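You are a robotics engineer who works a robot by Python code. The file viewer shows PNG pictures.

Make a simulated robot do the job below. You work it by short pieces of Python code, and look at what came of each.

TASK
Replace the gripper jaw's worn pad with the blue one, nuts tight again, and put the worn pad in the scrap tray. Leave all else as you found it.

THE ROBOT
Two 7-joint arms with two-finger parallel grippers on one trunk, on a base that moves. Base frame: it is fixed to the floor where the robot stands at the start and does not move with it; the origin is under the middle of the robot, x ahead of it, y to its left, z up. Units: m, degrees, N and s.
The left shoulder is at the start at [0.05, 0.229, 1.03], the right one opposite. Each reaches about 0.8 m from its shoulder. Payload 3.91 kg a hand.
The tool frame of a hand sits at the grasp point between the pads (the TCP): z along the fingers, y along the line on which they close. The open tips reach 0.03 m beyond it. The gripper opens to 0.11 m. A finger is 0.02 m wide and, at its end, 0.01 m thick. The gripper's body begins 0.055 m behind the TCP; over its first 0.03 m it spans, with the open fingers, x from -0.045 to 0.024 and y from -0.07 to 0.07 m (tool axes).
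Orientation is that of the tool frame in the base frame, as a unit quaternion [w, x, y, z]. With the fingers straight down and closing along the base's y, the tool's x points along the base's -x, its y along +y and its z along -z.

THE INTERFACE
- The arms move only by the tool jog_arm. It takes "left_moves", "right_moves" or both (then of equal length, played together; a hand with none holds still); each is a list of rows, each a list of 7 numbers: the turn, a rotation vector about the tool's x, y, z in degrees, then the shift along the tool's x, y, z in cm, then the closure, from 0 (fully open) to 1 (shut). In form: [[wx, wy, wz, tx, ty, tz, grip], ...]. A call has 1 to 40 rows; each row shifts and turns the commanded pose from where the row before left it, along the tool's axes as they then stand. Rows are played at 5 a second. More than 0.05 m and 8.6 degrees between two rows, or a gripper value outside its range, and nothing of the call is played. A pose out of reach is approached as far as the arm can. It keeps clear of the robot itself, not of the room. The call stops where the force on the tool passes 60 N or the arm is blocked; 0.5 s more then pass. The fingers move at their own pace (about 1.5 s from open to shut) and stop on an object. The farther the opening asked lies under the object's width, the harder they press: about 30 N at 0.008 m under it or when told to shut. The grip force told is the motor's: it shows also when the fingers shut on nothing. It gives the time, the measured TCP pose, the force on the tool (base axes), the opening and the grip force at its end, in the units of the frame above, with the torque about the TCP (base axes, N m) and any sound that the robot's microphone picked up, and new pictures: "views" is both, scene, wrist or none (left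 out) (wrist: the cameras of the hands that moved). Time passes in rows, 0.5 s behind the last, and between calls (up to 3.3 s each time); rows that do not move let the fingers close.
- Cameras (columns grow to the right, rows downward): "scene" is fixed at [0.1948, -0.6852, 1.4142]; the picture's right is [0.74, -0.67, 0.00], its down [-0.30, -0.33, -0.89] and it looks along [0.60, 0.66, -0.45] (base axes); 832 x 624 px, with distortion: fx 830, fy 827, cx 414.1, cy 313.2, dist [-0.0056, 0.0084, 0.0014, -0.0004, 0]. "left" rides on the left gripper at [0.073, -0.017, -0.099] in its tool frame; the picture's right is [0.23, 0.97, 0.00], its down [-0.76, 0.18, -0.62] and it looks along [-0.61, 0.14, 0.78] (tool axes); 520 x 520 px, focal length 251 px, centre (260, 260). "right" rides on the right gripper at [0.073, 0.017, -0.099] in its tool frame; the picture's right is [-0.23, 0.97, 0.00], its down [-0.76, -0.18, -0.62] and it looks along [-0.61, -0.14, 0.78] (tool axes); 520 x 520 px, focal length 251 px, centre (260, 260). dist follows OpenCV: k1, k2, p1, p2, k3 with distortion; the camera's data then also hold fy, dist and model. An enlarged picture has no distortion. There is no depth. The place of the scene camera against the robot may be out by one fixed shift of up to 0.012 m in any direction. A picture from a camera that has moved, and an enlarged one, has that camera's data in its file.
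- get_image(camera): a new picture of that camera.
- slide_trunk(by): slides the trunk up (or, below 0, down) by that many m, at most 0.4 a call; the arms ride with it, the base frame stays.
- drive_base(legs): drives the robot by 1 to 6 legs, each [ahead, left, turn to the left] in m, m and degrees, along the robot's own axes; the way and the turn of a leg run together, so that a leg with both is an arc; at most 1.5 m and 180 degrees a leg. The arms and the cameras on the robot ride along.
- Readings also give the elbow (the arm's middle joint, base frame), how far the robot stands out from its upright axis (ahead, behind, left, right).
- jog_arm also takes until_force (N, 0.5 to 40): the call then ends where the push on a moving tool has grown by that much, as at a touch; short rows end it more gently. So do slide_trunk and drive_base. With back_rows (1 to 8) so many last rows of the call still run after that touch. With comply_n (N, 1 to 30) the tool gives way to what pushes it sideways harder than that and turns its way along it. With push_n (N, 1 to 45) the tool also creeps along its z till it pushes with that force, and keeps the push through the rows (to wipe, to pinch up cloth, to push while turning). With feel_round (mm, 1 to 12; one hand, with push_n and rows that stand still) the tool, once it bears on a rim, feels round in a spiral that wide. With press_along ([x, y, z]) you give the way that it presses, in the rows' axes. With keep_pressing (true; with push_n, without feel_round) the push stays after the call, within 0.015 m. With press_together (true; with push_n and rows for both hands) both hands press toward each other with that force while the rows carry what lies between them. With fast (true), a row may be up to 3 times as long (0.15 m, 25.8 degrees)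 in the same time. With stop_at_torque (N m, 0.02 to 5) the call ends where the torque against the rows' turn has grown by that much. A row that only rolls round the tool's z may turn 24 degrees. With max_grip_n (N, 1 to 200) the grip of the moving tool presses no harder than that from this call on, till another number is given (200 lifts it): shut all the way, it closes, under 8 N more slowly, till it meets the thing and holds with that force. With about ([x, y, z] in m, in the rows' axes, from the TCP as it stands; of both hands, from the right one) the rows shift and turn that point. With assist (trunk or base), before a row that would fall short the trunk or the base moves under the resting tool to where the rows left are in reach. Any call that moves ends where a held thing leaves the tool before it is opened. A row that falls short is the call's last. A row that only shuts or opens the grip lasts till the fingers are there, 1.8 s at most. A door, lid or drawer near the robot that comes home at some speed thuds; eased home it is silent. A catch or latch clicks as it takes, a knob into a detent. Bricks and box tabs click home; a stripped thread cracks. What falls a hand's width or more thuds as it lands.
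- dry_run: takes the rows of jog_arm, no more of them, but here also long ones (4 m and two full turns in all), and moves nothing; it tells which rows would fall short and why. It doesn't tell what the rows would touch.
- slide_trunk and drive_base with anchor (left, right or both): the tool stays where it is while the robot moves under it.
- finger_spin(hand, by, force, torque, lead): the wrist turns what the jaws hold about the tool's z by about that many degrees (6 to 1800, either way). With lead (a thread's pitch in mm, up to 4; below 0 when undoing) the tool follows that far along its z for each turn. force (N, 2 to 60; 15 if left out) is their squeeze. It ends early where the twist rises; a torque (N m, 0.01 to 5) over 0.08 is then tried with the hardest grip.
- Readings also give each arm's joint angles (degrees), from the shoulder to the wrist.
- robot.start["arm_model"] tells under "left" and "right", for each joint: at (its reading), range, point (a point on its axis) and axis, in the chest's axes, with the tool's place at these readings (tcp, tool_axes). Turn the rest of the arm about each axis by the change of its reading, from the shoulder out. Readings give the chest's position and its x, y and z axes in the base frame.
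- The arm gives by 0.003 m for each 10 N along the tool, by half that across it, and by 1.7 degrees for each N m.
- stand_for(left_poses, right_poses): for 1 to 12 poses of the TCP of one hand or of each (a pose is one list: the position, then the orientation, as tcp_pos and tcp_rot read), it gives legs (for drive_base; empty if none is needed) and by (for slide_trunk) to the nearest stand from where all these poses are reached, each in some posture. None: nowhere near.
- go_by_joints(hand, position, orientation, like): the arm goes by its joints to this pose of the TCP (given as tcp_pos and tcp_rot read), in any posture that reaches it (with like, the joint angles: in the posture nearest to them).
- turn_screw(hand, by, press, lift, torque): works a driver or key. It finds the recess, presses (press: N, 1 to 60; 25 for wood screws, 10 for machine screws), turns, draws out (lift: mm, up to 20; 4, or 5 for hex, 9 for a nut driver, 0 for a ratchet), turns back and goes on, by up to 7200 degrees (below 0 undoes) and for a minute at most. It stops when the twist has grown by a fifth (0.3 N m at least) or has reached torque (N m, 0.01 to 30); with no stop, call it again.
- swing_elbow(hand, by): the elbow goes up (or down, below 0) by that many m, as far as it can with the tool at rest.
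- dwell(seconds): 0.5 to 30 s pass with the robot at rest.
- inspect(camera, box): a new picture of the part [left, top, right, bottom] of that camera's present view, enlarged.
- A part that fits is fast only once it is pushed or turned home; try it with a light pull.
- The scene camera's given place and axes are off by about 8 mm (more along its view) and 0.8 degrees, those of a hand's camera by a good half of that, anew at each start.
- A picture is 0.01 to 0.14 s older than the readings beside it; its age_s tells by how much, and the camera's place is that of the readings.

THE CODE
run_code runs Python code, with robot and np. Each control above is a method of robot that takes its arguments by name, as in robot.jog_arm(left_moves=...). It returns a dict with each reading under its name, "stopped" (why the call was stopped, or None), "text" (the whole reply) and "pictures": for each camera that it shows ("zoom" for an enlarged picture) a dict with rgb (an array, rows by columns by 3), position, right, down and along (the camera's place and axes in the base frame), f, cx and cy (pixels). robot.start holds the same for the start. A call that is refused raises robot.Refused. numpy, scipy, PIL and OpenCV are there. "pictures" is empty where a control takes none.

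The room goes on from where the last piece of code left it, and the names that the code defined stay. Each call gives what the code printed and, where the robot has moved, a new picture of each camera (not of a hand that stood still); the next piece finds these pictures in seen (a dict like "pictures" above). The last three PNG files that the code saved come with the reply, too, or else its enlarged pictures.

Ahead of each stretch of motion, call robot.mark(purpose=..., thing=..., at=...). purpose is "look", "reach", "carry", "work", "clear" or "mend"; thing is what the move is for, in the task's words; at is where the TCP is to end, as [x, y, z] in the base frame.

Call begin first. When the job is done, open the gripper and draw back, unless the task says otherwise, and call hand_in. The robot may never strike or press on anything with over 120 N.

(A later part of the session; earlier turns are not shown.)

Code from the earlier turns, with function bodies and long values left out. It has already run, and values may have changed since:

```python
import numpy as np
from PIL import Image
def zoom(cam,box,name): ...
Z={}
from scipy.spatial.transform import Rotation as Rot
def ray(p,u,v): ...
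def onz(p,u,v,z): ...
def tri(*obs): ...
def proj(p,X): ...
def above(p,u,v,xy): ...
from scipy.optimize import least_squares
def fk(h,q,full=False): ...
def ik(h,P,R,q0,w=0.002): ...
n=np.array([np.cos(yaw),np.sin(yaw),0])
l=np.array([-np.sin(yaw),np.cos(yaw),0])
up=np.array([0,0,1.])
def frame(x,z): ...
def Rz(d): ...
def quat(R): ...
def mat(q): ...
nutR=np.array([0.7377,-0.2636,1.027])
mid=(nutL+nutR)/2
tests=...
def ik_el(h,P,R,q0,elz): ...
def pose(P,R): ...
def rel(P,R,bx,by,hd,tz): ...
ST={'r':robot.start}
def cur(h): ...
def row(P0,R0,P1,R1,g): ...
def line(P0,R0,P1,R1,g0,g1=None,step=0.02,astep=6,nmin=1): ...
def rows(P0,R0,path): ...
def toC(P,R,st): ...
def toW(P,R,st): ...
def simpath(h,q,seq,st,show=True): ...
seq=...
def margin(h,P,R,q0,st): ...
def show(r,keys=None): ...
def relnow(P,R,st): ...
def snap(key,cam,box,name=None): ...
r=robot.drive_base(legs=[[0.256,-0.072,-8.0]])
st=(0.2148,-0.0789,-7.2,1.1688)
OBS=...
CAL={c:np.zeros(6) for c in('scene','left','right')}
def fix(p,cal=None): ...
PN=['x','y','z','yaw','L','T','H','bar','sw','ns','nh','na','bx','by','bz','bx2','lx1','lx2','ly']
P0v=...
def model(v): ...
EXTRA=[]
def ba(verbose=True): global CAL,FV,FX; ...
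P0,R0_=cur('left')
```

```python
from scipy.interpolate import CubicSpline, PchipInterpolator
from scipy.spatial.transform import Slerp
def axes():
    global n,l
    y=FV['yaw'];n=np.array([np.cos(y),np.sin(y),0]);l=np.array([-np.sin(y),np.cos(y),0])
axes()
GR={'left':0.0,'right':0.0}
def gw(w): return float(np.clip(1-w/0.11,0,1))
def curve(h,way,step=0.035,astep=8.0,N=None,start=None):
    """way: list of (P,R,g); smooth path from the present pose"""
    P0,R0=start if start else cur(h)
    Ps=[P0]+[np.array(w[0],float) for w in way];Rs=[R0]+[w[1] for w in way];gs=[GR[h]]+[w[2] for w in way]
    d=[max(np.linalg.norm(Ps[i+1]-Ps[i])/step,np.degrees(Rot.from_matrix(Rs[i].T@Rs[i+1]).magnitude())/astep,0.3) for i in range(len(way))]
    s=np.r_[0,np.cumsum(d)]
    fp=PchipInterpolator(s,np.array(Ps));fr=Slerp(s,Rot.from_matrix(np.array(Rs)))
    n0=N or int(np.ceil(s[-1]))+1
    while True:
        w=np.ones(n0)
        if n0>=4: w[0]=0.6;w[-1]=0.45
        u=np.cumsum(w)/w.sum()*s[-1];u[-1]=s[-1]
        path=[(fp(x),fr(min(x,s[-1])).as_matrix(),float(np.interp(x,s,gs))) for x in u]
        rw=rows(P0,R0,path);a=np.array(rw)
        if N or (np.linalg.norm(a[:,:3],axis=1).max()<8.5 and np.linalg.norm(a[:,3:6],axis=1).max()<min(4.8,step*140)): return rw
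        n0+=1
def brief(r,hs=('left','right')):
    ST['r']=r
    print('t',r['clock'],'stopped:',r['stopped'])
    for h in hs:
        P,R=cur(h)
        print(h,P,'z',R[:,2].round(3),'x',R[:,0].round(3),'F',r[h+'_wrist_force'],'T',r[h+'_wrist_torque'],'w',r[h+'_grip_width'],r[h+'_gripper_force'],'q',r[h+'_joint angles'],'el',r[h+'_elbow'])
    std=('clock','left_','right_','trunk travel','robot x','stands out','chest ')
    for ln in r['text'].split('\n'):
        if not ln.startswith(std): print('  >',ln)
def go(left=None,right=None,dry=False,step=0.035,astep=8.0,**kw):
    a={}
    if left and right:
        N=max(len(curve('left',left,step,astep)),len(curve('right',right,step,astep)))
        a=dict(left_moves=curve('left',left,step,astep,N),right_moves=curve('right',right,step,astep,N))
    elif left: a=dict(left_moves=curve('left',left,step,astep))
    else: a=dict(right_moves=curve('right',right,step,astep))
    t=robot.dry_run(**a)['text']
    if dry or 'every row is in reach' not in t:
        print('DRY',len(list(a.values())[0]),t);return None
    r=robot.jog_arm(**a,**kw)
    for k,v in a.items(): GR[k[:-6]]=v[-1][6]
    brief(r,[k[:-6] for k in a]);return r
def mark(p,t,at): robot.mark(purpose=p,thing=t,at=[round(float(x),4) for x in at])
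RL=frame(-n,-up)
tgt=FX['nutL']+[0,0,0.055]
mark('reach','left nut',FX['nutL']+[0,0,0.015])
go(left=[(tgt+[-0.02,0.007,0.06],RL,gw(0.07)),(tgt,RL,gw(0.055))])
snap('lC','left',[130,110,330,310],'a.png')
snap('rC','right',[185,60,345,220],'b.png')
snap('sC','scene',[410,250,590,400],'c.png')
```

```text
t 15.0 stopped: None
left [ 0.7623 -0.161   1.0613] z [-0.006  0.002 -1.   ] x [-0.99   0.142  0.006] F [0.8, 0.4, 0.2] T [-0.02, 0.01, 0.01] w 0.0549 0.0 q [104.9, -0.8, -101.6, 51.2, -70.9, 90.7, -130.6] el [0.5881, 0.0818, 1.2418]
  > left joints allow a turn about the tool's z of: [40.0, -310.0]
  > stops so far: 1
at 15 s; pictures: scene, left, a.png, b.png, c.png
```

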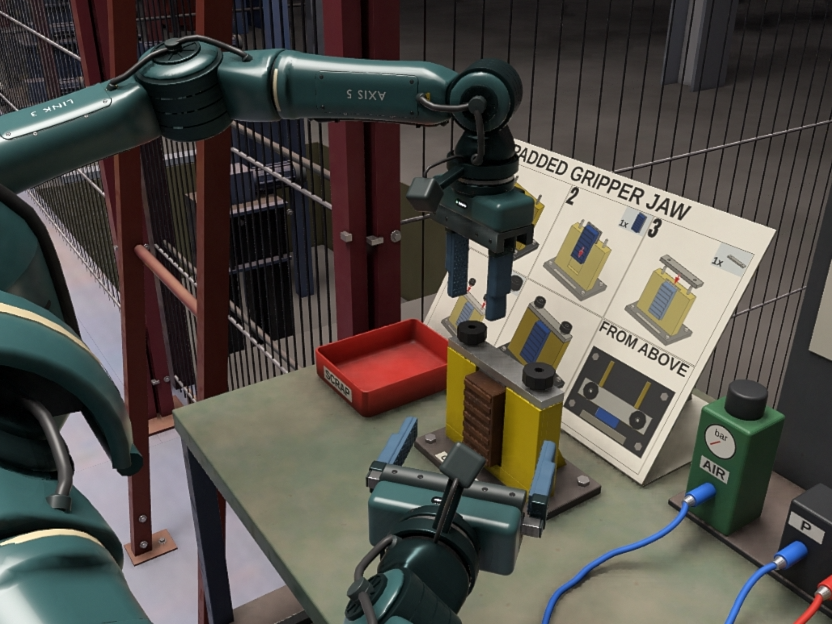

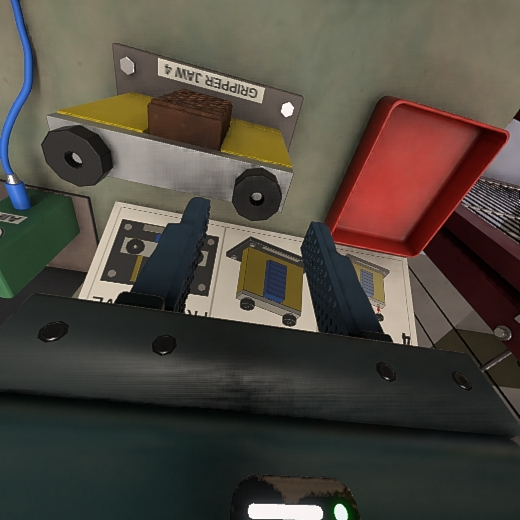

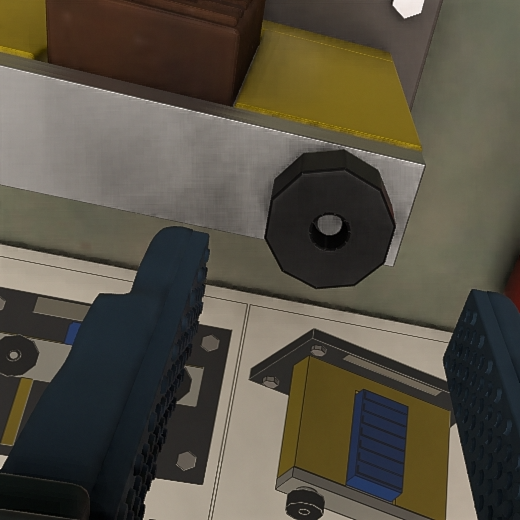

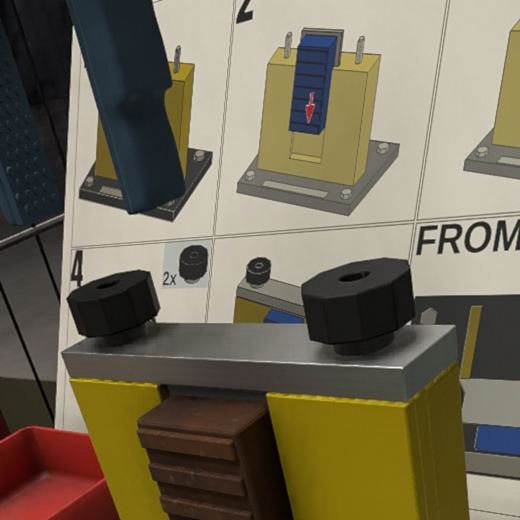

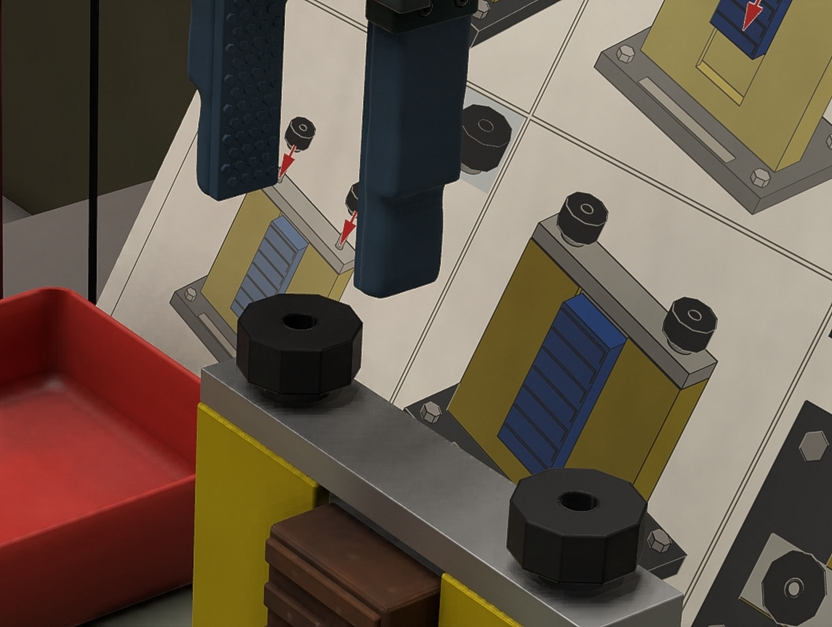

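```python
from PIL import ImageDraw
snap('lC2','left',[30,30,310,310],'a.png')
OBS['lC']=dict(barFL=(424,165),barBL=(393,266),topFL=(421,147),SL=(236,105),nutL=(330,231),botFL=(391,56))
p=dict(seen['left']) if False else None
def overlay(key,segs,name,pts=(),scale=2,crop=None):
    p=fix(Z[key]);im=Image.fromarray(p['rgb']).resize((p['rgb'].shape[1]*scale,p['rgb'].shape[0]*scale),Image.LANCZOS);d=ImageDraw.Draw(im)
    for a,b_ in segs: d.line([tuple((proj(p,a)+0.5)*scale),tuple((proj(p,b_)+0.5)*scale)],fill=(0,255,0),width=1)
    for X in pts:
        u,v=(proj(p,X)+0.5)*scale;d.ellipse([u-2,v-2,u+2,v+2],fill=(255,0,255))
    if crop: im=im.crop([c_*scale for c_ in crop])
    im.save(name)
def box(P,R,x,y,z):
    c=[[P+R@np.array([a,b_,c_]) for c_ in z] for a in x for b_ in y]
    s=[(k[0],k[1]) for k in c]
    for j in(0,1): s+=[(c[0][j],c[1][j]),(c[1][j],c[3][j]),(c[3][j],c[2][j]),(c[2][j],c[0][j])]
    return s
def fingers(h,pose=None,w=None):
    P,R=pose or cur(h);w=(w or ST['r'][h+'_grip_width'])/2
    return box(P,R,(-.01,.01),(w,w+.01),(0.01,.03))+box(P,R,(-.01,.01),(-w,-w-.01),(0.01,.03))
ba()
overlay('lC',fingers('left'),'b.png',FX.values())
overlay('sC',fingers('left'),'c.png',FX.values(),crop=(150,100,550,450))
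```

```text
cost 37.39480328275297 203
{'x': (0.7501, 0.0028), 'y': (-0.2137, 0.0009), 'z': (0.9806, 0.0026), 'yaw': (-0.1416, 0.0032), 'L': (0.1503, 0.0006), 'T': (0.0297, 0.0004), 'H': (0.1183, 0.0005), 'bar': (0.0105, 0.0003), 'sw': (0.0493, 0.0005), 'ns': (0.1064, 0.0007), 'nh': (0.0295, 0.0004), 'na': (0.0003, 0.0005), 'bx': (-0.0362, 0.0005), 'by': (0.0763, 0.0003), 'bz': (0.0047, 0.0005), 'bx2': (0.0552, 0.0009), 'lx1': (-0.0482, 0.0005), 'lx2': (-0.035, 0.0005), 'ly': (0.0505, 0.0002)} yaw -8.112512843623382
scene [  3.1694  -6.951  -17.8982] [-0.5334 -0.0115 -0.1275]
left [-0.1097  1.5387  2.5407] [0.1401 0.466  0.2042]
right [-0.9605  0.8636 -5.8459] [ 0.2879 -0.3881  0.1976]
[('rA', 'botFR', array([-3.7,  1.9])), ('lC', 'topFL', array([-0.6,  4.2]))]
nutL [ 0.758  -0.1611  1.0101] nutR [ 0.7429 -0.2664  1.0101]
at 15 s; pictures: a.png, b.png, c.png
```

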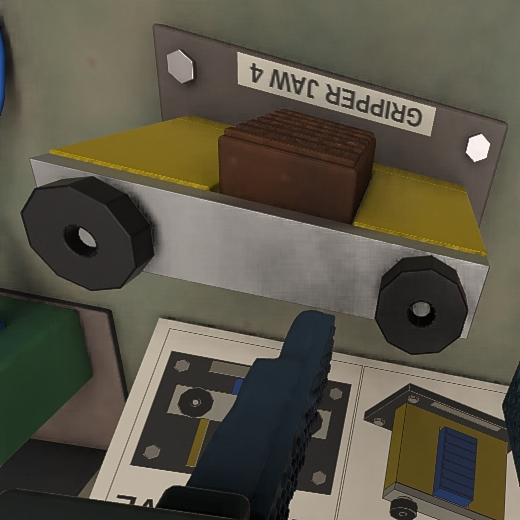

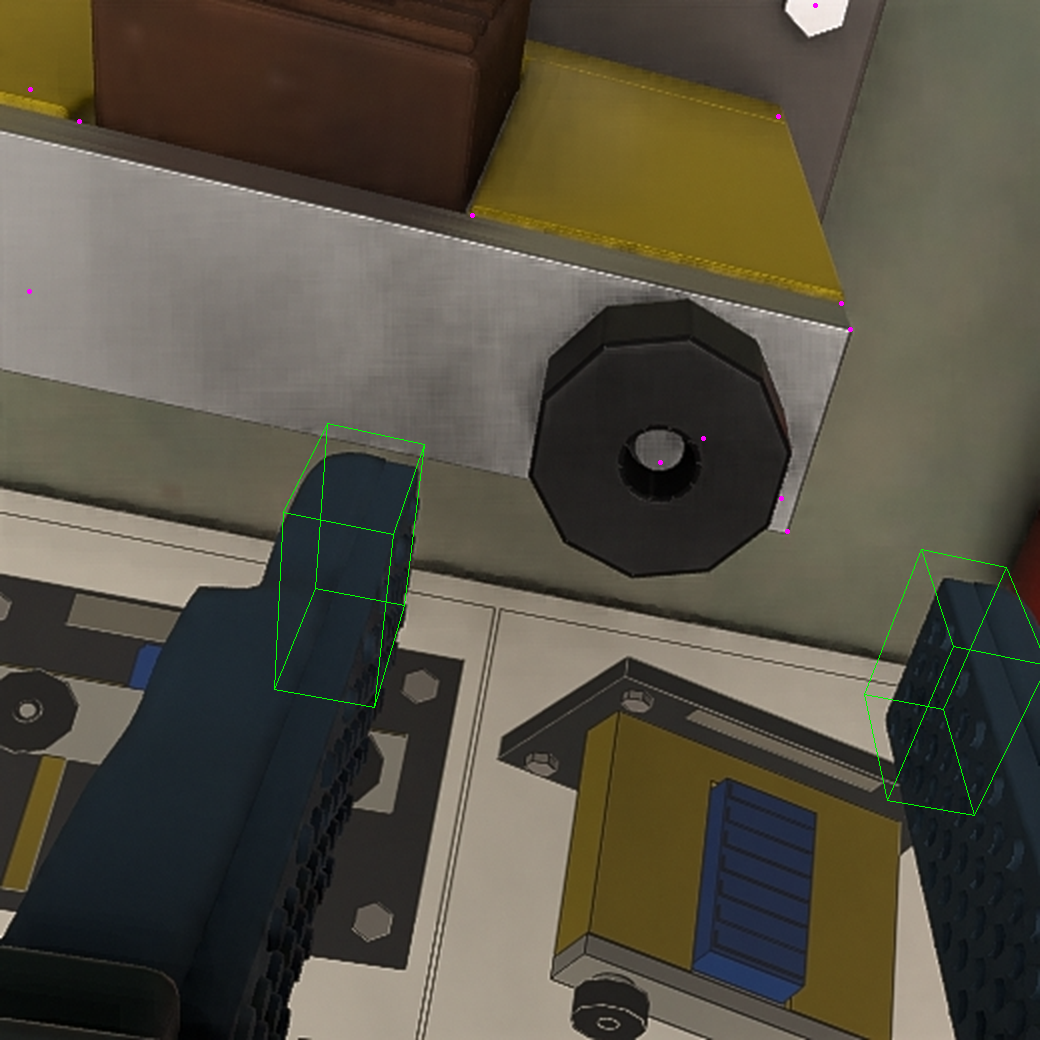

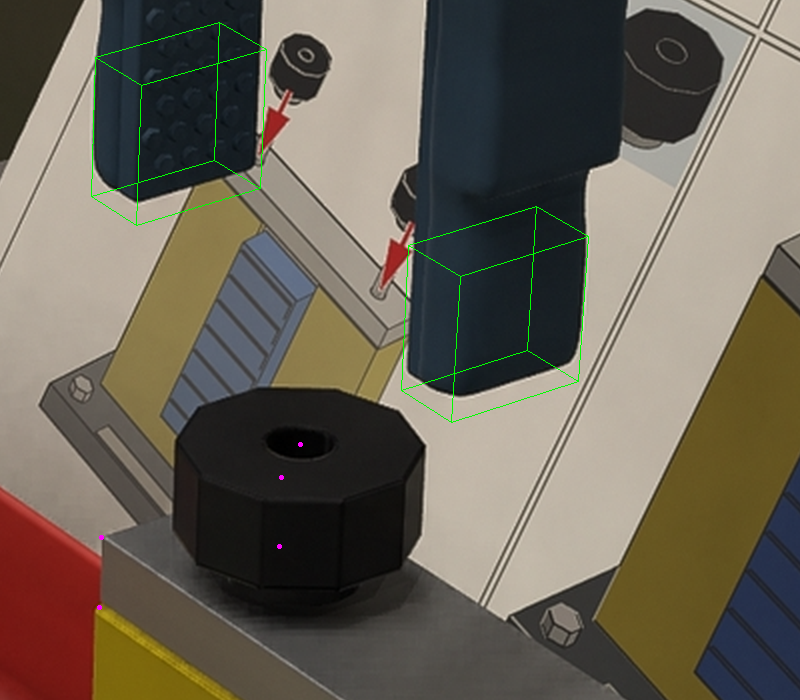

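```python
snap('lC3','left',[185,160,335,275],'a.png')
snap('rC3','right',[170,100,260,190],'b.png')
snap('sC3','scene',[430,270,530,360],'c.png')
```

```text
at 15 s; pictures: a.png, b.png, c.png
```

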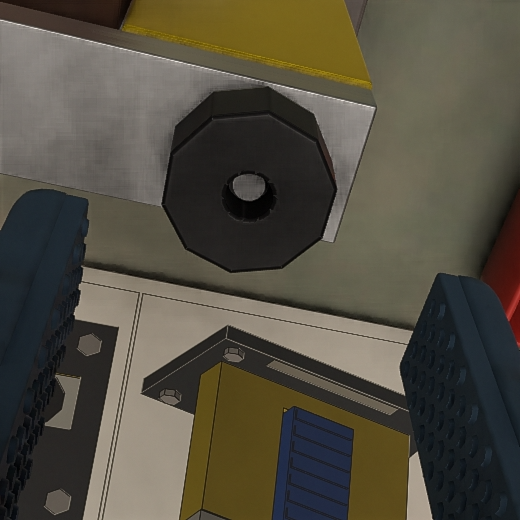

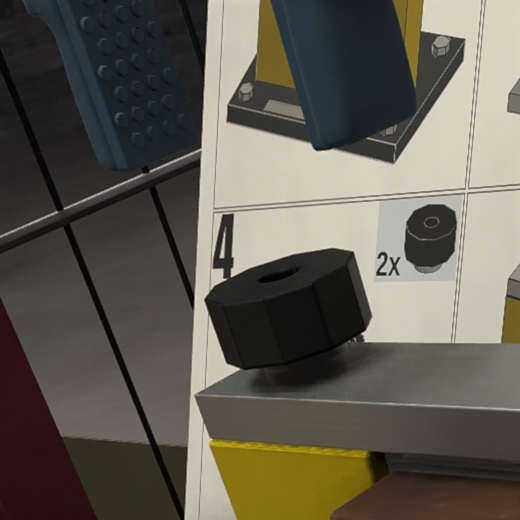

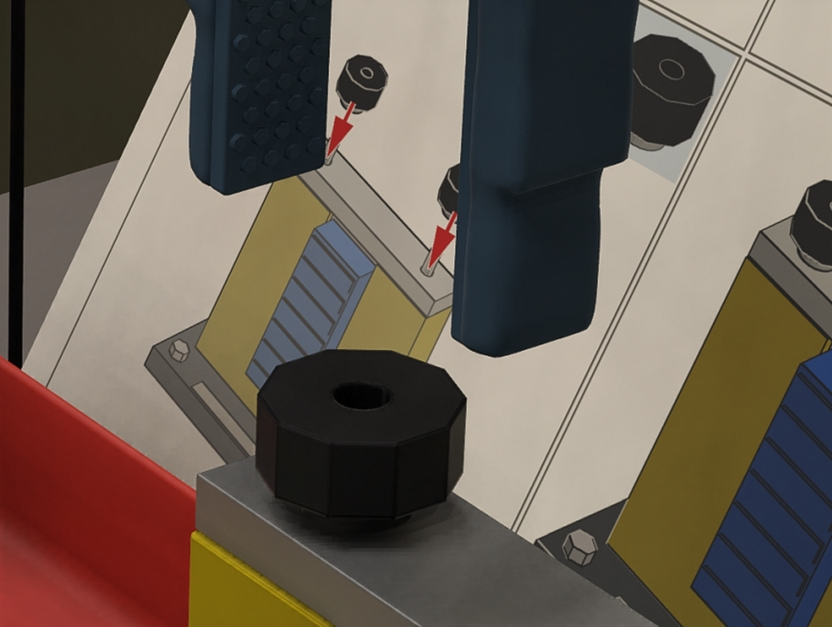

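```python
snap('rF1','right',[125,210,205,290],'a.png')
snap('rF2','right',[335,165,415,245],'b.png')
snap('sF','scene',[375,405,575,500],'c.png')
PL_C=cur('left');PR_C=cur('right')
```

```text
at 15 s; pictures: a.png, b.png, c.png
```

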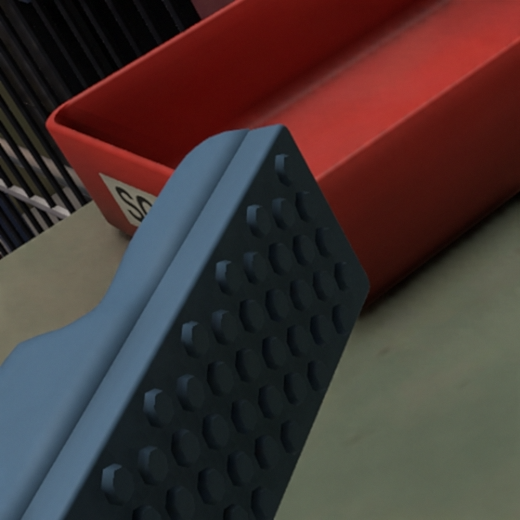

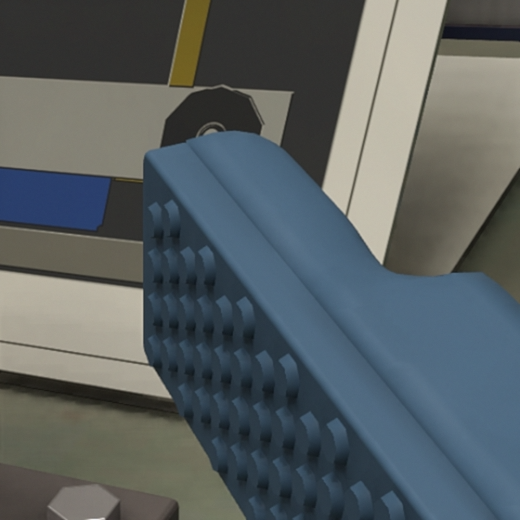

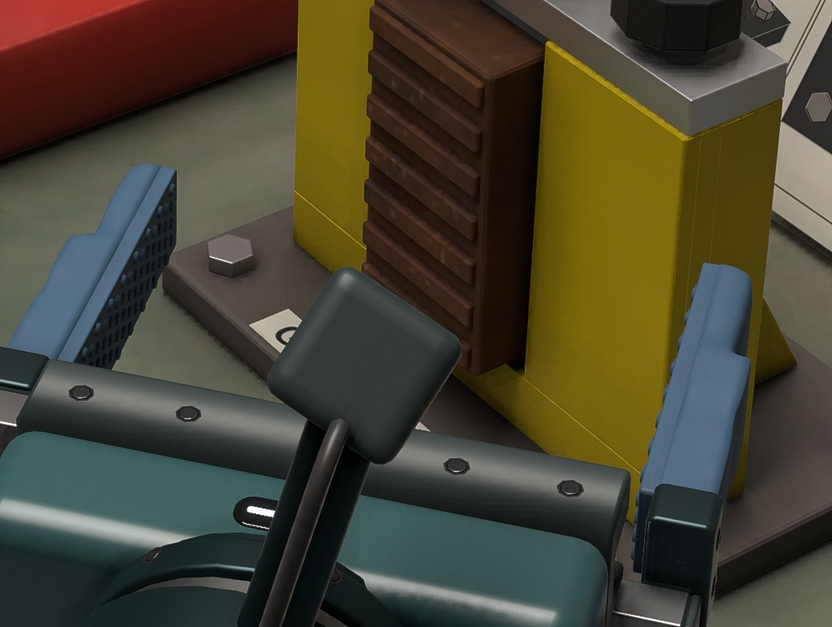

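```python
PN+=['zt','hx','dy'];P0v=np.r_[P0v,0.028,0.009,0.0005]
FOBS=[('sC3',PL_C,0.0549,{(1,1):(226,196),(-1,1):(325,165),(1,-1):(452,341)}),
('rC3',PL_C,0.0549,{(1,1):(116,171),(1,-1):(313,149)}),
('lC3',PL_C,0.0549,{(1,-1):(86,198),(1,1):(441,272),(-1,1):(400,371)}),
('rF1',PR_C,0.11,{(1,-1):(286,124),(-1,-1):(370,286)}),
('rF2',PR_C,0.11,{(1,1):(144,153),(-1,1):(144,352)}),
('sF',PR_C,0.11,{(1,-1):(176,170),(-1,-1):(176,243),(1,1):(703,263)})]
def fres(M,cal,d,det=False):
    res=[]
    for k,(P,R),w,o in FOBS:
        p=fix(Z[k],cal)
        for (sx,sy),uv in o.items():
            X=P+R@np.array([sx*d['hx'],sy*(w/2+d['dy']),d['zt']]);e=proj(p,X)-uv
            s=np.hypot(1.5,0.0003*p['f']/np.linalg.norm(X-p['position']))
            res+=list(e/s)
            if det:print(k,sx,sy,e.round(1))
    return res
EXTRA[:]=[fres]
OBS['lC2']=dict(barFR=(30,159),barFL=(489,265),barBL=(468,336),SL=(354,223),nutL=(423,315),nutR=(81,240),boltFR=(180,67),boltFL=(478,147),labFR=(237,52),labBR=(238,83),labFL=(436,107),labBL=(431,136),topFR=(50,152))
OBS['lC3']=dict(nutL=(249,196),barFL=(376,107),barBL=(334,242))
OBS['rC3']=dict(nutL=(279,275),barFL=(195,395),topFL=(210,441))
OBS['sC3']=dict(nutL=(361,396),barFL=(197,475),topFL=(192,532))
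OBS['lC'].pop('topFL')
ba();fres(FX,CAL,FV,True);axes()
```

```text
cost 59.60571786292412 278
{'x': (0.7489, 0.0004), 'y': (-0.2145, 0.0002), 'z': (0.9802, 0.0004), 'yaw': (-0.1429, 0.0019), 'L': (0.1499, 0.0004), 'T': (0.0294, 0.0003), 'H': (0.1177, 0.0004), 'bar': (0.0103, 0.0003), 'sw': (0.0493, 0.0005), 'ns': (0.1063, 0.0005), 'nh': (0.0295, 0.0003), 'na': (0.0001, 0.0003), 'bx': (-0.0362, 0.0004), 'by': (0.0761, 0.0003), 'bz': (0.0046, 0.0005), 'bx2': (0.0551, 0.0008), 'lx1': (-0.0481, 0.0004), 'lx2': (-0.0351, 0.0004), 'ly': (0.0503, 0.0002), 'zt': (0.0285, 0.0003), 'hx': (0.0098, 0.0002), 'dy': (0.001, 0.0002)} yaw -8.189217930465372
scene [  3.1134  -2.5485 -17.0962] [-0.3209 -0.0237 -0.1959]
left [-0.7285 -0.9766  4.8769] [0.0335 0.3704 0.2261]
right [-0.2359  3.1134 -5.7726] [ 0.5551 -0.4897  0.2052]
[('rB', 'nutL', array([-3.9,  0.3])), ('lA', 'boltFL', array([-0.9,  3.7])), ('r1', 'botFL', array([-4.3, -0.2]))]
nutL [ 0.7566 -0.1619  1.0098] nutR [ 0.7415 -0.2671  1.0098]
sC3 1 1 [-1.6 -0.5]
sC3 -1 1 [0.1 0.8]
sC3 1 -1 [ 1.1 -4. ]
rC3 1 1 [13.6 -0.3]
rC3 1 -1 [1.8 0.4]
lC3 1 -1 [ 0.1 -0.2]
lC3 1 1 [-3. -1.]
lC3 -1 1 [-1.  -4.6]
rF1 1 -1 [-2.5 -0. ]
rF1 -1 -1 [0.5 0.3]
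rF2 1 1 [ 0.4 -1.1]
rF2 -1 1 [0.7 1.1]
sF 1 -1 [0.1 0. ]
sF -1 -1 [-0.4  3.1]
sF 1 1 [0.9 0.3]
at 15 s; pictures: none, as the robot has not moved
```

```python
FOBS[1][3].pop((1,1));ba(False);axes();print(FX['nutL'],FX['nutR'],FV['zt'])
p=fix(Z['lC']);c0=FX['nutL']
V=[onz(p,u/2,v/2,c0[2]) for u,v in [(606,347),(691,338),(762,380),(791,452),(770,527),(710,572),(632,577),(565,541),(530,474),(545,398)]]
V=np.array(V);cc=V.mean(0);print(cc,np.linalg.norm(V-cc,axis=1))
ang=np.degrees(np.arctan2(V[:,1]-cc[1],V[:,0]-cc[0]));print(ang%36)
p=fix(Z['sC3']);A=onz(p,332,446,c0[2]);print(A,np.linalg.norm(A-c0),above(p,332,517,A))
p=fix(Z['lC2']);V=np.array([onz(p,u,v,c0[2]) for u,v in [(37,187),(84,177),(123,194),(146,226),(145,264),(123,289),(83,286),(44,266),(23,236),(22,208)]]);print(V.mean(0),np.linalg.norm(V-FX['nutR'],axis=1),np.degrees(np.arctan2(V[:,1]-FX['nutR'][1],V[:,0]-FX['nutR'][0]))%36)
```

```text
[ 0.7565 -0.1619  1.0098] [ 0.7414 -0.2671  1.0098] 0.028427298396959292
[ 0.7567 -0.162   1.0098] [0.0156 0.0157 0.0158 0.0158 0.016  0.016  0.0158 0.0158 0.0159 0.0158]
[28.0021 27.7848 28.2304 28.5082 27.3045 27.9763 27.3526 27.3187 27.2134 27.0644]
[ 0.7419 -0.1701  1.0098] 0.016737506874392443 (array([ 0.7422, -0.1704,  0.9976]), np.float64(0.0003939867857350821))
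[ 0.7397 -0.2657  1.0098] [0.0158 0.0195 0.0222 0.0217 0.0182 0.0166 0.0152 0.0167 0.0167 0.0158] [25.5476 13.9649 22.7655 34.2132  0.1726 28.9871 19.0347 14.0006 17.946  22.8476]
at 15 s; pictures: none, as the robot has not moved
```

```python
RL=frame(-n,-up)
NL=np.array([0.7566,-0.162,1.024])
mark('reach','left nut',NL)
r=go(left=[(NL+[0,0,0.018],RL,gw(0.046)),(NL,RL,gw(0.042))],step=0.015)
snap('lD','left',[185,160,335,275],'a.png')
snap('sD','scene',[430,270,530,360],'b.png')
snap('rD','right',[170,100,260,190],'c.png')
```

```text
t 16.5 stopped: None
left [ 0.7578 -0.1605  1.0232] z [-0.    -0.002 -1.   ] x [-0.99   0.142 -0.   ] F [0.2, 0.2, 0.0] T [-0.02, 0.0, 0.03] w 0.0423 0.0 q [102.9, 0.6, -104.8, 55.8, -71.1, 85.3, -128.3] el [0.5907, 0.0889, 1.2313]
  > left joints allow a turn about the tool's z of: [40.0, -310.0]
  > stops so far: 1
at 16 s; pictures: scene, left, a.png, b.png, c.png
```

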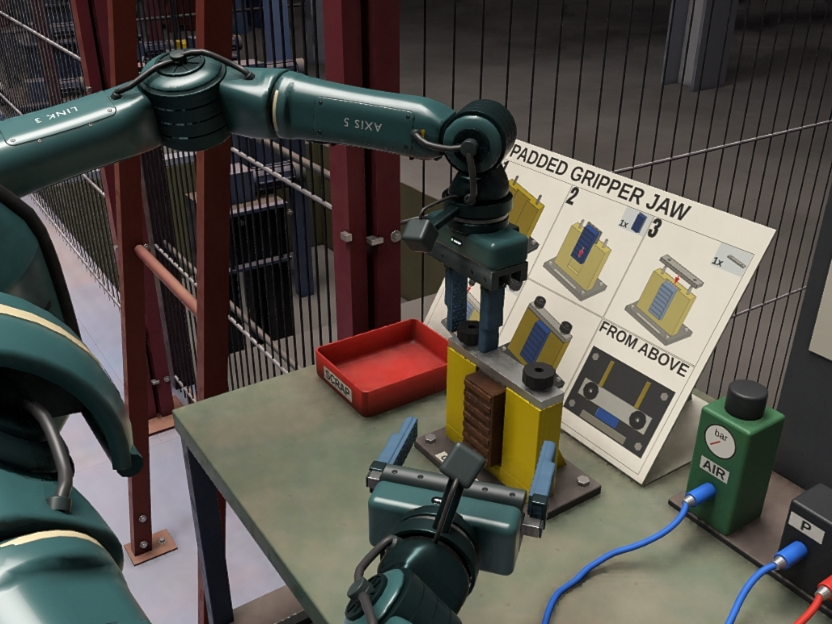

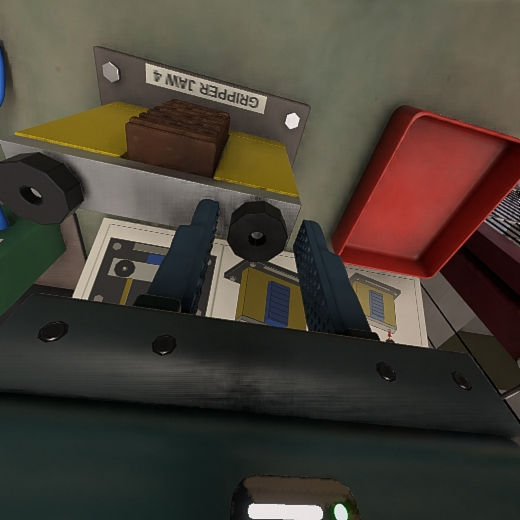

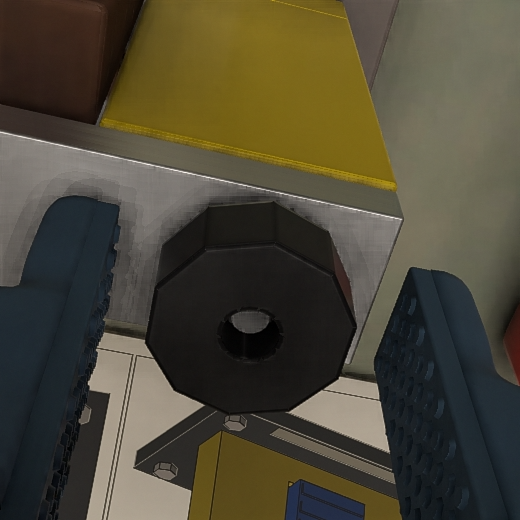

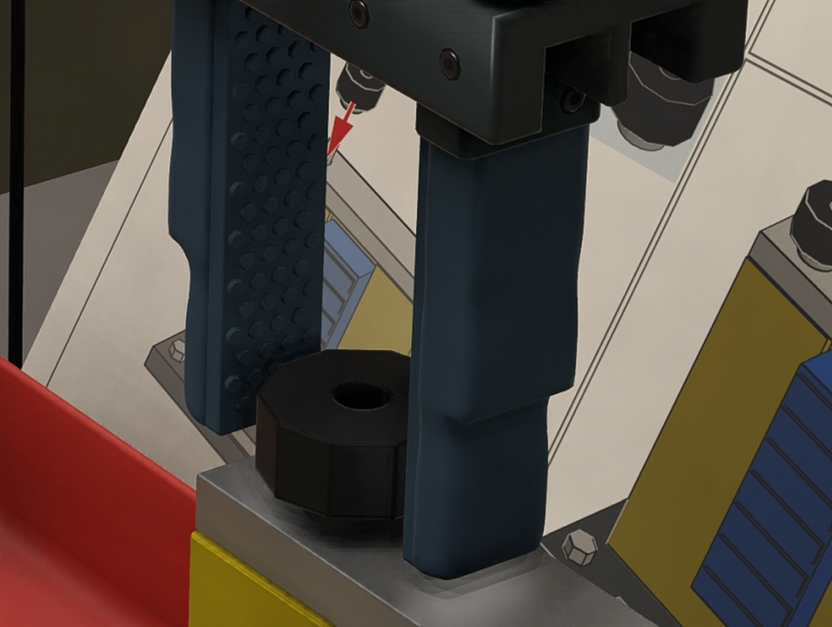

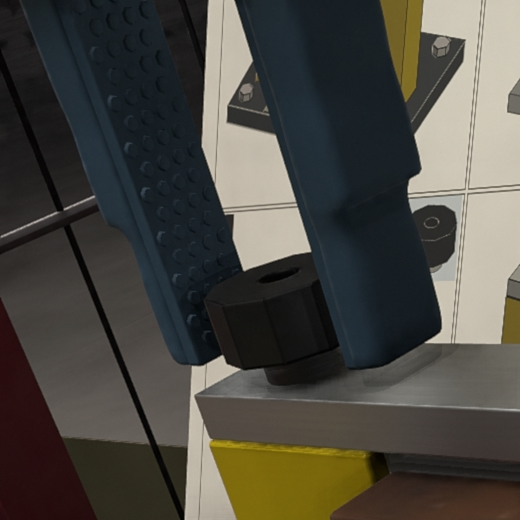

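```python
p=fix(Z['lD']);X=onz(p,251,333,FX['nutL'][2]);P,R=cur('left');print(X,R.T@(X-P),proj(p,FX['nutL']),proj(p,FX['barFL']))
PL_D=cur('left')
OBS['lD']=dict(nutL=(251,333),barFL=(403,219),SL=(101,124))
FOBS+=[('sD',PL_D,0.0423,{(1,1):(222,435),(1,-1):(404,561)}),('lD',PL_D,0.0423,{(1,-1):(119,205),(1,1):(412,267),(-1,1):(374,366)}),('rD',PL_D,0.0423,{(1,-1):(346,367),(1,1):(195,366)})]
ba();fres(FX,CAL,FV,True);axes()
print(R.T@(FX['nutL']-P))
```

```text
[ 0.7564 -0.1633  1.0098] [ 0.001  -0.003   0.0134] [260.3322 334.2745] [414.5617 216.7625]
cost 79.39584132787984 296
{'x': (0.7487, 0.0004), 'y': (-0.2145, 0.0002), 'z': (0.9805, 0.0004), 'yaw': (-0.1415, 0.0019), 'L': (0.1501, 0.0004), 'T': (0.0293, 0.0003), 'H': (0.1178, 0.0004), 'bar': (0.0103, 0.0003), 'sw': (0.0492, 0.0005), 'ns': (0.1064, 0.0005), 'nh': (0.0295, 0.0003), 'na': (0.0002, 0.0003), 'bx': (-0.0362, 0.0004), 'by': (0.0762, 0.0003), 'bz': (0.0046, 0.0005), 'bx2': (0.0551, 0.0008), 'lx1': (-0.0481, 0.0004), 'lx2': (-0.0351, 0.0004), 'ly': (0.0503, 0.0002), 'zt': (0.0284, 0.0003), 'hx': (0.0098, 0.0001), 'dy': (0.0012, 0.0002)} yaw -8.10734633275564
scene [  3.6579  -2.7366 -18.3377] [-0.3215 -0.0801 -0.2136]
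left [-0.1042 -0.8882  4.3129] [0.0682 0.3393 0.1095]
right [-0.1082  3.2374 -6.3256] [ 0.556  -0.5343  0.1533]
[('rB', 'nutL', array([-3.9,  0.3])), ('lD', 'nutL', array([6.6, 1. ])), ('lD', 'barFL', array([ 9.3, -1.9]))]
nutL [ 0.7563 -0.1618  1.01  ] nutR [ 0.7413 -0.2671  1.01  ]
sC3 1 1 [-0.9 -0.1]
sC3 -1 1 [1.2 1.1]
sC3 1 -1 [ 3.2 -2.5]
rC3 1 -1 [4.  0.8]
lC3 1 -1 [-3.9  0. ]
lC3 1 1 [-5.3  0.2]
lC3 -1 1 [-3.3 -3.4]
rF1 1 -1 [-2.7 -0.4]
rF1 -1 -1 [ 0.3 -0. ]
rF2 1 1 [ 1.4 -0.9]
rF2 -1 1 [1.5 1.5]
sF 1 -1 [-0.4 -0.1]
sF -1 -1 [-0.9  3.2]
sF 1 1 [1.6 0.7]
sD 1 1 [-0.3  2.2]
sD 1 -1 [-7.  -6.8]
lD 1 -1 [17.8  2.6]
lD 1 1 [ 2.4 -1.1]
lD -1 1 [ 2.5 -3. ]
rD 1 -1 [-3.9  1. ]
rD 1 1 [ 7.4 -0.5]
[ 0.0013 -0.0015  0.0132]
at 16 s; pictures: none, as the robot has not moved
```

```python
r=robot.get_image(camera='left');print(r.keys());print(r['text']);print({a:b for a,b in r['pictures']['left'].items() if a!='rgb'})
print({a:b for a,b in Z['lD'].items() if a!='rgb'})
print({a:b for a,b in seen['left'].items() if a!='rgb'})
snap('lD2','left',[185,160,335,275],'a.png')
print({a:b for a,b in Z['lD2'].items() if a!='rgb'})
overlay('lD2',fingers('left'),'b.png',FX.values())
```

```text
dict_keys(['stopped', 'text', 'taken', 'pictures'])
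taken
{'position': array([ 0.6826, -0.1682,  1.1218]), 'right': array([-0.0857,  0.9963, -0.0026]), 'down': array([0.7784, 0.0686, 0.624 ]), 'along': array([ 0.6218,  0.0514, -0.7815]), 'f': 250.8, 'cx': 260.0, 'cy': 260.0, 'age_s': 0.097}
{'position': array([ 0.6826, -0.1682,  1.1218]), 'right': array([-0.0857,  0.9963, -0.0026]), 'down': array([0.7784, 0.0686, 0.624 ]), 'along': array([ 0.6218,  0.0514, -0.7815]), 'f': 869.4, 'cx': 260.0, 'cy': 407.3, 'age_s': 0.097, 'cam': 'left', 'tcp': (array([ 0.7578, -0.1605,  1.0232]), array([[-0.9899,  0.1417, -0.0001],
       [ 0.1417,  0.9899, -0.002 ],
       [-0.0001, -0.002 , -1.    ]]))}
{'position': array([ 0.6826, -0.1682,  1.1218]), 'right': array([-0.0857,  0.9963, -0.0026]), 'down': array([0.7784, 0.0686, 0.624 ]), 'along': array([ 0.6218,  0.0514, -0.7815]), 'f': 250.8, 'cx': 260.0, 'cy': 260.0, 'age_s': 0.097}
{'position': array([ 0.6826, -0.1682,  1.1218]), 'right': array([-0.0857,  0.9963, -0.0026]), 'down': array([0.7784, 0.0686, 0.624 ]), 'along': array([ 0.6218,  0.0514, -0.7815]), 'f': 869.4, 'cx': 260.0, 'cy': 407.3, 'age_s': 0.097, 'cam': 'left', 'tcp': (array([ 0.7578, -0.1605,  1.0232]), array([[-0.9899,  0.1417, -0.0001],
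       [ 0.1417,  0.9899, -0.002 ],
       [-0.0001, -0.002 , -1.    ]]))}
at 16 s; pictures: a.png, b.png
```

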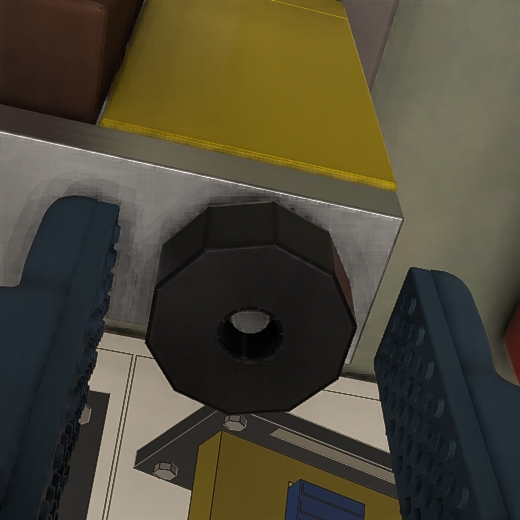

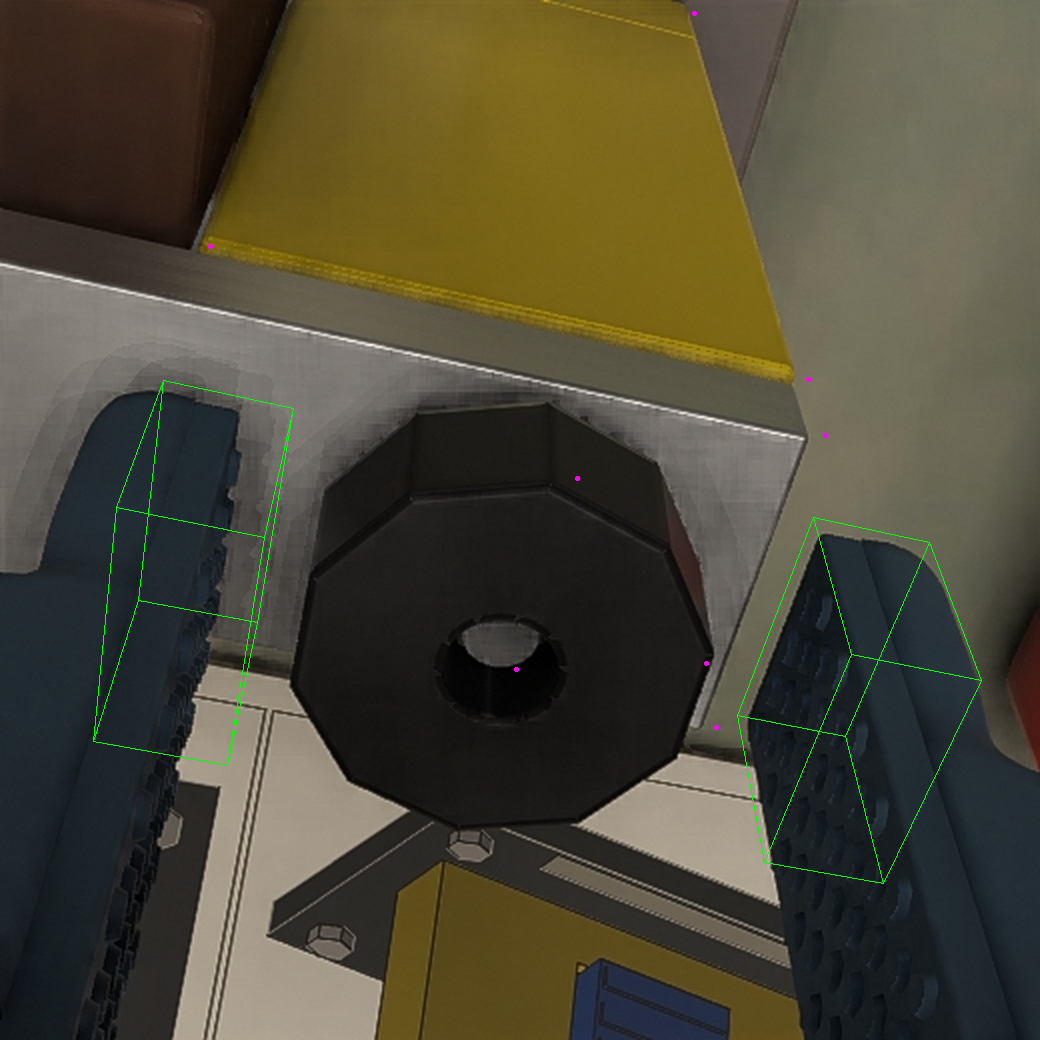

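```python
def camtool(p,pose):
    P,R=pose;A=np.c_[p['right'],p['down'],p['along']];return R.T@(p['position']-P),R.T@A
ref=None
for k in ['lA','lB','lC','lD','rA','rB']:
    t,A=camtool(Z[k],Z[k]['tcp'])
    if k in('lA','rA'):ref=A
    print(k,t*1000,np.degrees(Rot.from_matrix(A@ref.T).as_rotvec()),A[:,2])
```

```text
lA [ 72.7029 -17.     -98.6456] [-0.  0.  0.] [-0.6057  0.1408  0.7831]
lB [ 71.3403 -16.918  -99.5447] [ 0.0094 -0.1254 -0.0717] [-0.6073  0.1414  0.7818]
lC [ 73.9922 -16.5095 -99.8744] [-0.0829 -0.0598  0.0179] [-0.6066  0.1417  0.7823]
lD [ 73.3359 -18.4756 -98.5737] [-0.0301 -0.1682  0.0535] [-0.6081  0.1406  0.7813]
rA [ 73.8452  17.1633 -97.6701] [-0.  0. -0.] [-0.6079 -0.1417  0.7812]
rB [ 72.7137  17.4289 -97.251 ] [-0.1258  0.0761  0.0891] [-0.6066 -0.141   0.7823]
at 16 s; pictures: none, as the robot has not moved
```

```python
for k,h in dict(r1='right',r2='right',l1='left').items(): Z[k]['tcp']=(np.array(robot.start[h+'_tcp_pos']),mat(robot.start[h+'_tcp_rot']))
NOM={}
def nominal():
    for h,s in(('left',-1),('right',1)):
        As={}
        for p in Z.values():
            if p.get('cam')==h and 'tcp' in p: As[tuple(p['position'])]=camtool(p,p['tcp'])[1]
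        NOM[h]=(np.array([0.073,0.017*s,-0.099]),Rot.from_matrix(np.array(list(As.values()))).mean().as_matrix())
nominal()
def orth(A):
    U,_,Vt=np.linalg.svd(A);return U@Vt
def prior(p):
    t,A=NOM[p['cam']];R2=orth(np.c_[p['right'],p['down'],p['along']])@A.T;P,R=p['tcp']
    Rm=Rot.from_matrix(np.array([R,R2])).mean().as_matrix()
    return (P+np.array(p['position'])-Rm@t)/2,Rm
def sid(p): return (p['cam'],)+tuple(np.round(p['position'],4))
STOP={}
def toolpose(p,stops=None):
    s=(stops if stops is not None else STOP).get(sid(p));return s if s is not None else prior(p)
def fix(p,cal=None,stops=None):
    cal=(cal or CAL)[p['cam']]
    if p['cam']=='scene': A=orth(np.c_[p['right'],p['down'],p['along']]);o=np.array(p['position'])
    else:
        P,R=toolpose(p,stops);t,A=NOM[p['cam']];o=P+R@t;A=R@A
    q=dict(p);q['position']=o+A@cal[:3];q['right'],q['down'],q['along']=(A@Rot.from_rotvec(cal[3:]).as_matrix()).T
    return q
# finger observations: picture, a picture of that hand's stop, opening, its sigma, corners
FOBS=[('sC3','lC',0.0549,0.001,FOBS[0][3]),('rC3','lC',0.0549,0.001,FOBS[1][3]),('lC3','lC',0.0549,0.001,FOBS[2][3]),
('rF1','rB',0.11,0.0001,FOBS[3][3]),('rF2','rB',0.11,0.0001,FOBS[4][3]),('sF','rB',0.11,0.0001,FOBS[5][3]),
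('sD','lD',0.044,0.002,FOBS[6][3]),('lD','lD',0.044,0.002,FOBS[7][3]),('rD','lD',0.044,0.002,FOBS[8][3])]
X0={}
def ba(verbose=True):
    global CAL,FX,FV,STOP
    ids={}
    for k in list(OBS)+[f[0] for f in FOBS]+[f[1] for f in FOBS]:
        if Z[k]['cam']!='scene': ids[sid(Z[k])]=prior(Z[k])
    ks=list(ids);nP=len(PN)
    def unpack(x):
        cal={c:x[nP+6*i:nP+6*i+6] for i,c in enumerate(('scene','left','right'))}
        d=x[nP+18:nP+18+6*len(ks)].reshape(-1,6);Rs=Rot.from_rotvec(d[:,3:]).as_matrix()
        stops={k:(ids[k][0]+d[i,:3],Rs[i]@ids[k][1]) for i,k in enumerate(ks)}
        return x[:nP],cal,stops,d,x[nP+18+6*len(ks):]
    def f(x,det=False):
        v,cal,stops,dd,dw=unpack(x);M=model(v);d=dict(zip(PN,v));res=[];D=[]
        for k,o in OBS.items():
            p=fix(Z[k],cal,stops)
            for nm,uv in o.items():
                X=M[nm];e=proj(p,X)-uv
                res+=list(e/np.hypot(1.3,0.0002*p['f']/np.linalg.norm(X-p['position'])));D.append((k,nm,e.round(1)))
        for (k,ks_,w,sw,o),w2 in zip(FOBS,dw):
            p=fix(Z[k],cal,stops);P,R=stops[sid(Z[ks_])];res.append(w2/sw)
            for (sx,sy),uv in o.items():
                X=P+R@np.array([sx*d['hx'],sy*((w+w2)/2+d['dy']),d['zt']]);e=proj(p,X)-uv
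                res+=list(e/np.hypot(1.3,0.00025*p['f']/np.linalg.norm(X-p['position'])));D.append((k,(sx,sy),e.round(1)))
        for c in cal:
            s=(0.01,0.8) if c=='scene' else (0.004,0.4)
            res+=list(cal[c][:3]/s[0])+list(cal[c][3:]/np.radians(s[1]))
        res+=list((dd[:,:3]/0.0006).ravel())+list((dd[:,3:]/np.radians(0.07)).ravel())
        res+=list((v-P0v)/0.05)
        return D if det else np.array(res)
    x0=np.r_[[FV.get(k,a) for k,a in zip(PN,P0v)],CAL['scene'],CAL['left'],CAL['right'],np.zeros(6*len(ks)+len(FOBS))]
    s=least_squares(f,x0,x_scale=0.001,loss='soft_l1',max_nfev=25)
    v,CAL,STOP,dd,dw=unpack(s.x);FX=model(v);FV=dict(zip(PN,v));axes()
    sd=np.sqrt(np.diag(np.linalg.inv(s.jac.T@s.jac)))
    if verbose:
        print('cost',round(s.cost,1),len(s.fun))
        print({k:(round(float(a),4),round(float(b),4)) for k,a,b in zip(PN,v,sd)},'yaw',np.degrees(FV['yaw']))
        for c in CAL: print(c,CAL[c][:3]*1000,np.degrees(CAL[c][3:]))
        print([d for d in f(s.x,True) if np.abs(d[2]).max()>3.5])
        print('nutL',FX['nutL'],'nutR',FX['nutR'],'stop rms',np.sqrt((dd[:,:3]**2).mean()))
ba()
for k in['lC','lD']:
    P,R=toolpose(Z[k]);print(k,P,R[:,2],'read',Z[k]['tcp'][0],'prior',prior(Z[k])[0],'nut in tool',R.T@(FX['nutL']-P))
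```

```text
cost 56.4 365
{'x': (0.7486, 0.0005), 'y': (-0.2143, 0.0004), 'z': (0.9804, 0.0005), 'yaw': (-0.1402, 0.0021), 'L': (0.1497, 0.0005), 'T': (0.0295, 0.0002), 'H': (0.1179, 0.0004), 'bar': (0.0104, 0.0002), 'sw': (0.0494, 0.0004), 'ns': (0.1062, 0.0004), 'nh': (0.0296, 0.0002), 'na': (0.0, 0.0002), 'bx': (-0.0361, 0.0003), 'by': (0.0761, 0.0003), 'bz': (0.0047, 0.0004), 'bx2': (0.0553, 0.0007), 'lx1': (-0.048, 0.0003), 'lx2': (-0.035, 0.0003), 'ly': (0.0503, 0.0002), 'zt': (0.0286, 0.0006), 'hx': (0.0098, 0.0001), 'dy': (0.0012, 0.0003)} yaw -8.031715458332132
scene [  4.2212  -5.2039 -17.2173] [-0.4941 -0.1251 -0.2397]
left [-0.0205 -1.7612  3.2981] [-0.1264  0.3549  0.1227]
right [ 0.0951  1.8958 -5.2732] [ 0.4028 -0.4698  0.044 ]
[('rA', 'botFR', array([-3.8,  1.3]))]
nutL [ 0.7561 -0.1618  1.0099] nutR [ 0.7413 -0.2669  1.0099] stop rms 0.00018971443502559476
lC [ 0.7621 -0.1605  1.0614] [-0.0055  0.0028 -1.    ] read [ 0.7623 -0.161   1.0613] prior [ 0.7618 -0.1607  1.0617] nut in tool [ 0.0055 -0.0022  0.0515]
lD [ 0.7575 -0.1611  1.0232] [ 0.0007 -0.0022 -1.    ] read [ 0.7578 -0.1605  1.0232] prior [ 0.7576 -0.1612  1.023 ] nut in tool [ 0.0013 -0.0009  0.0133]
at 16 s; pictures: none, as the robot has not moved
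```

```python
mark('work','left nut',NL)
r=robot.jog_arm(left_moves=[[0,0,0,0.13,-0.09,0,gw(0.036)]]);brief(r,['left'])
r=robot.finger_spin(hand='left',by=-360,force=20,torque=1.5,lead=-1.0);brief(r,['left'])
snap('lE','left',[185,160,335,275],'a.png')
snap('sE','scene',[430,270,530,360],'b.png')
snap('rE','right',[170,100,260,190],'c.png')
```

```text
t 17.0 stopped: None
left [ 0.7554 -0.162   1.0234] z [-0.    -0.002 -1.   ] x [-0.99   0.142 -0.   ] F [0.0, -0.3, 0.6] T [0.02, -0.02, 0.01] w 0.036 0.0 q [102.9, 0.7, -104.8, 56.4, -71.1, 85.2, -127.9] el [0.5907, 0.0889, 1.2313]
  > left joints allow a turn about the tool's z of: [40.0, -310.0]
  > stops so far: 1
t 39.6 stopped: None
left [ 0.7552 -0.1618  1.0248] z [ 0.008  0.001 -1.   ] x [ 0.99  -0.142  0.008] F [0.9, -0.1, 0.4] T [-0.05, -0.03, 0.0] w 0.0482 0.1 q [106.3, -0.6, -111.4, 56.1, -64.7, 82.1, 50.9] el [0.5843, 0.0813, 1.2471]
  > stops so far: 1
  > fingers rolled: -360.0
  > strokes: 3
at 40 s; pictures: scene, left, a.png, b.png, c.png
```

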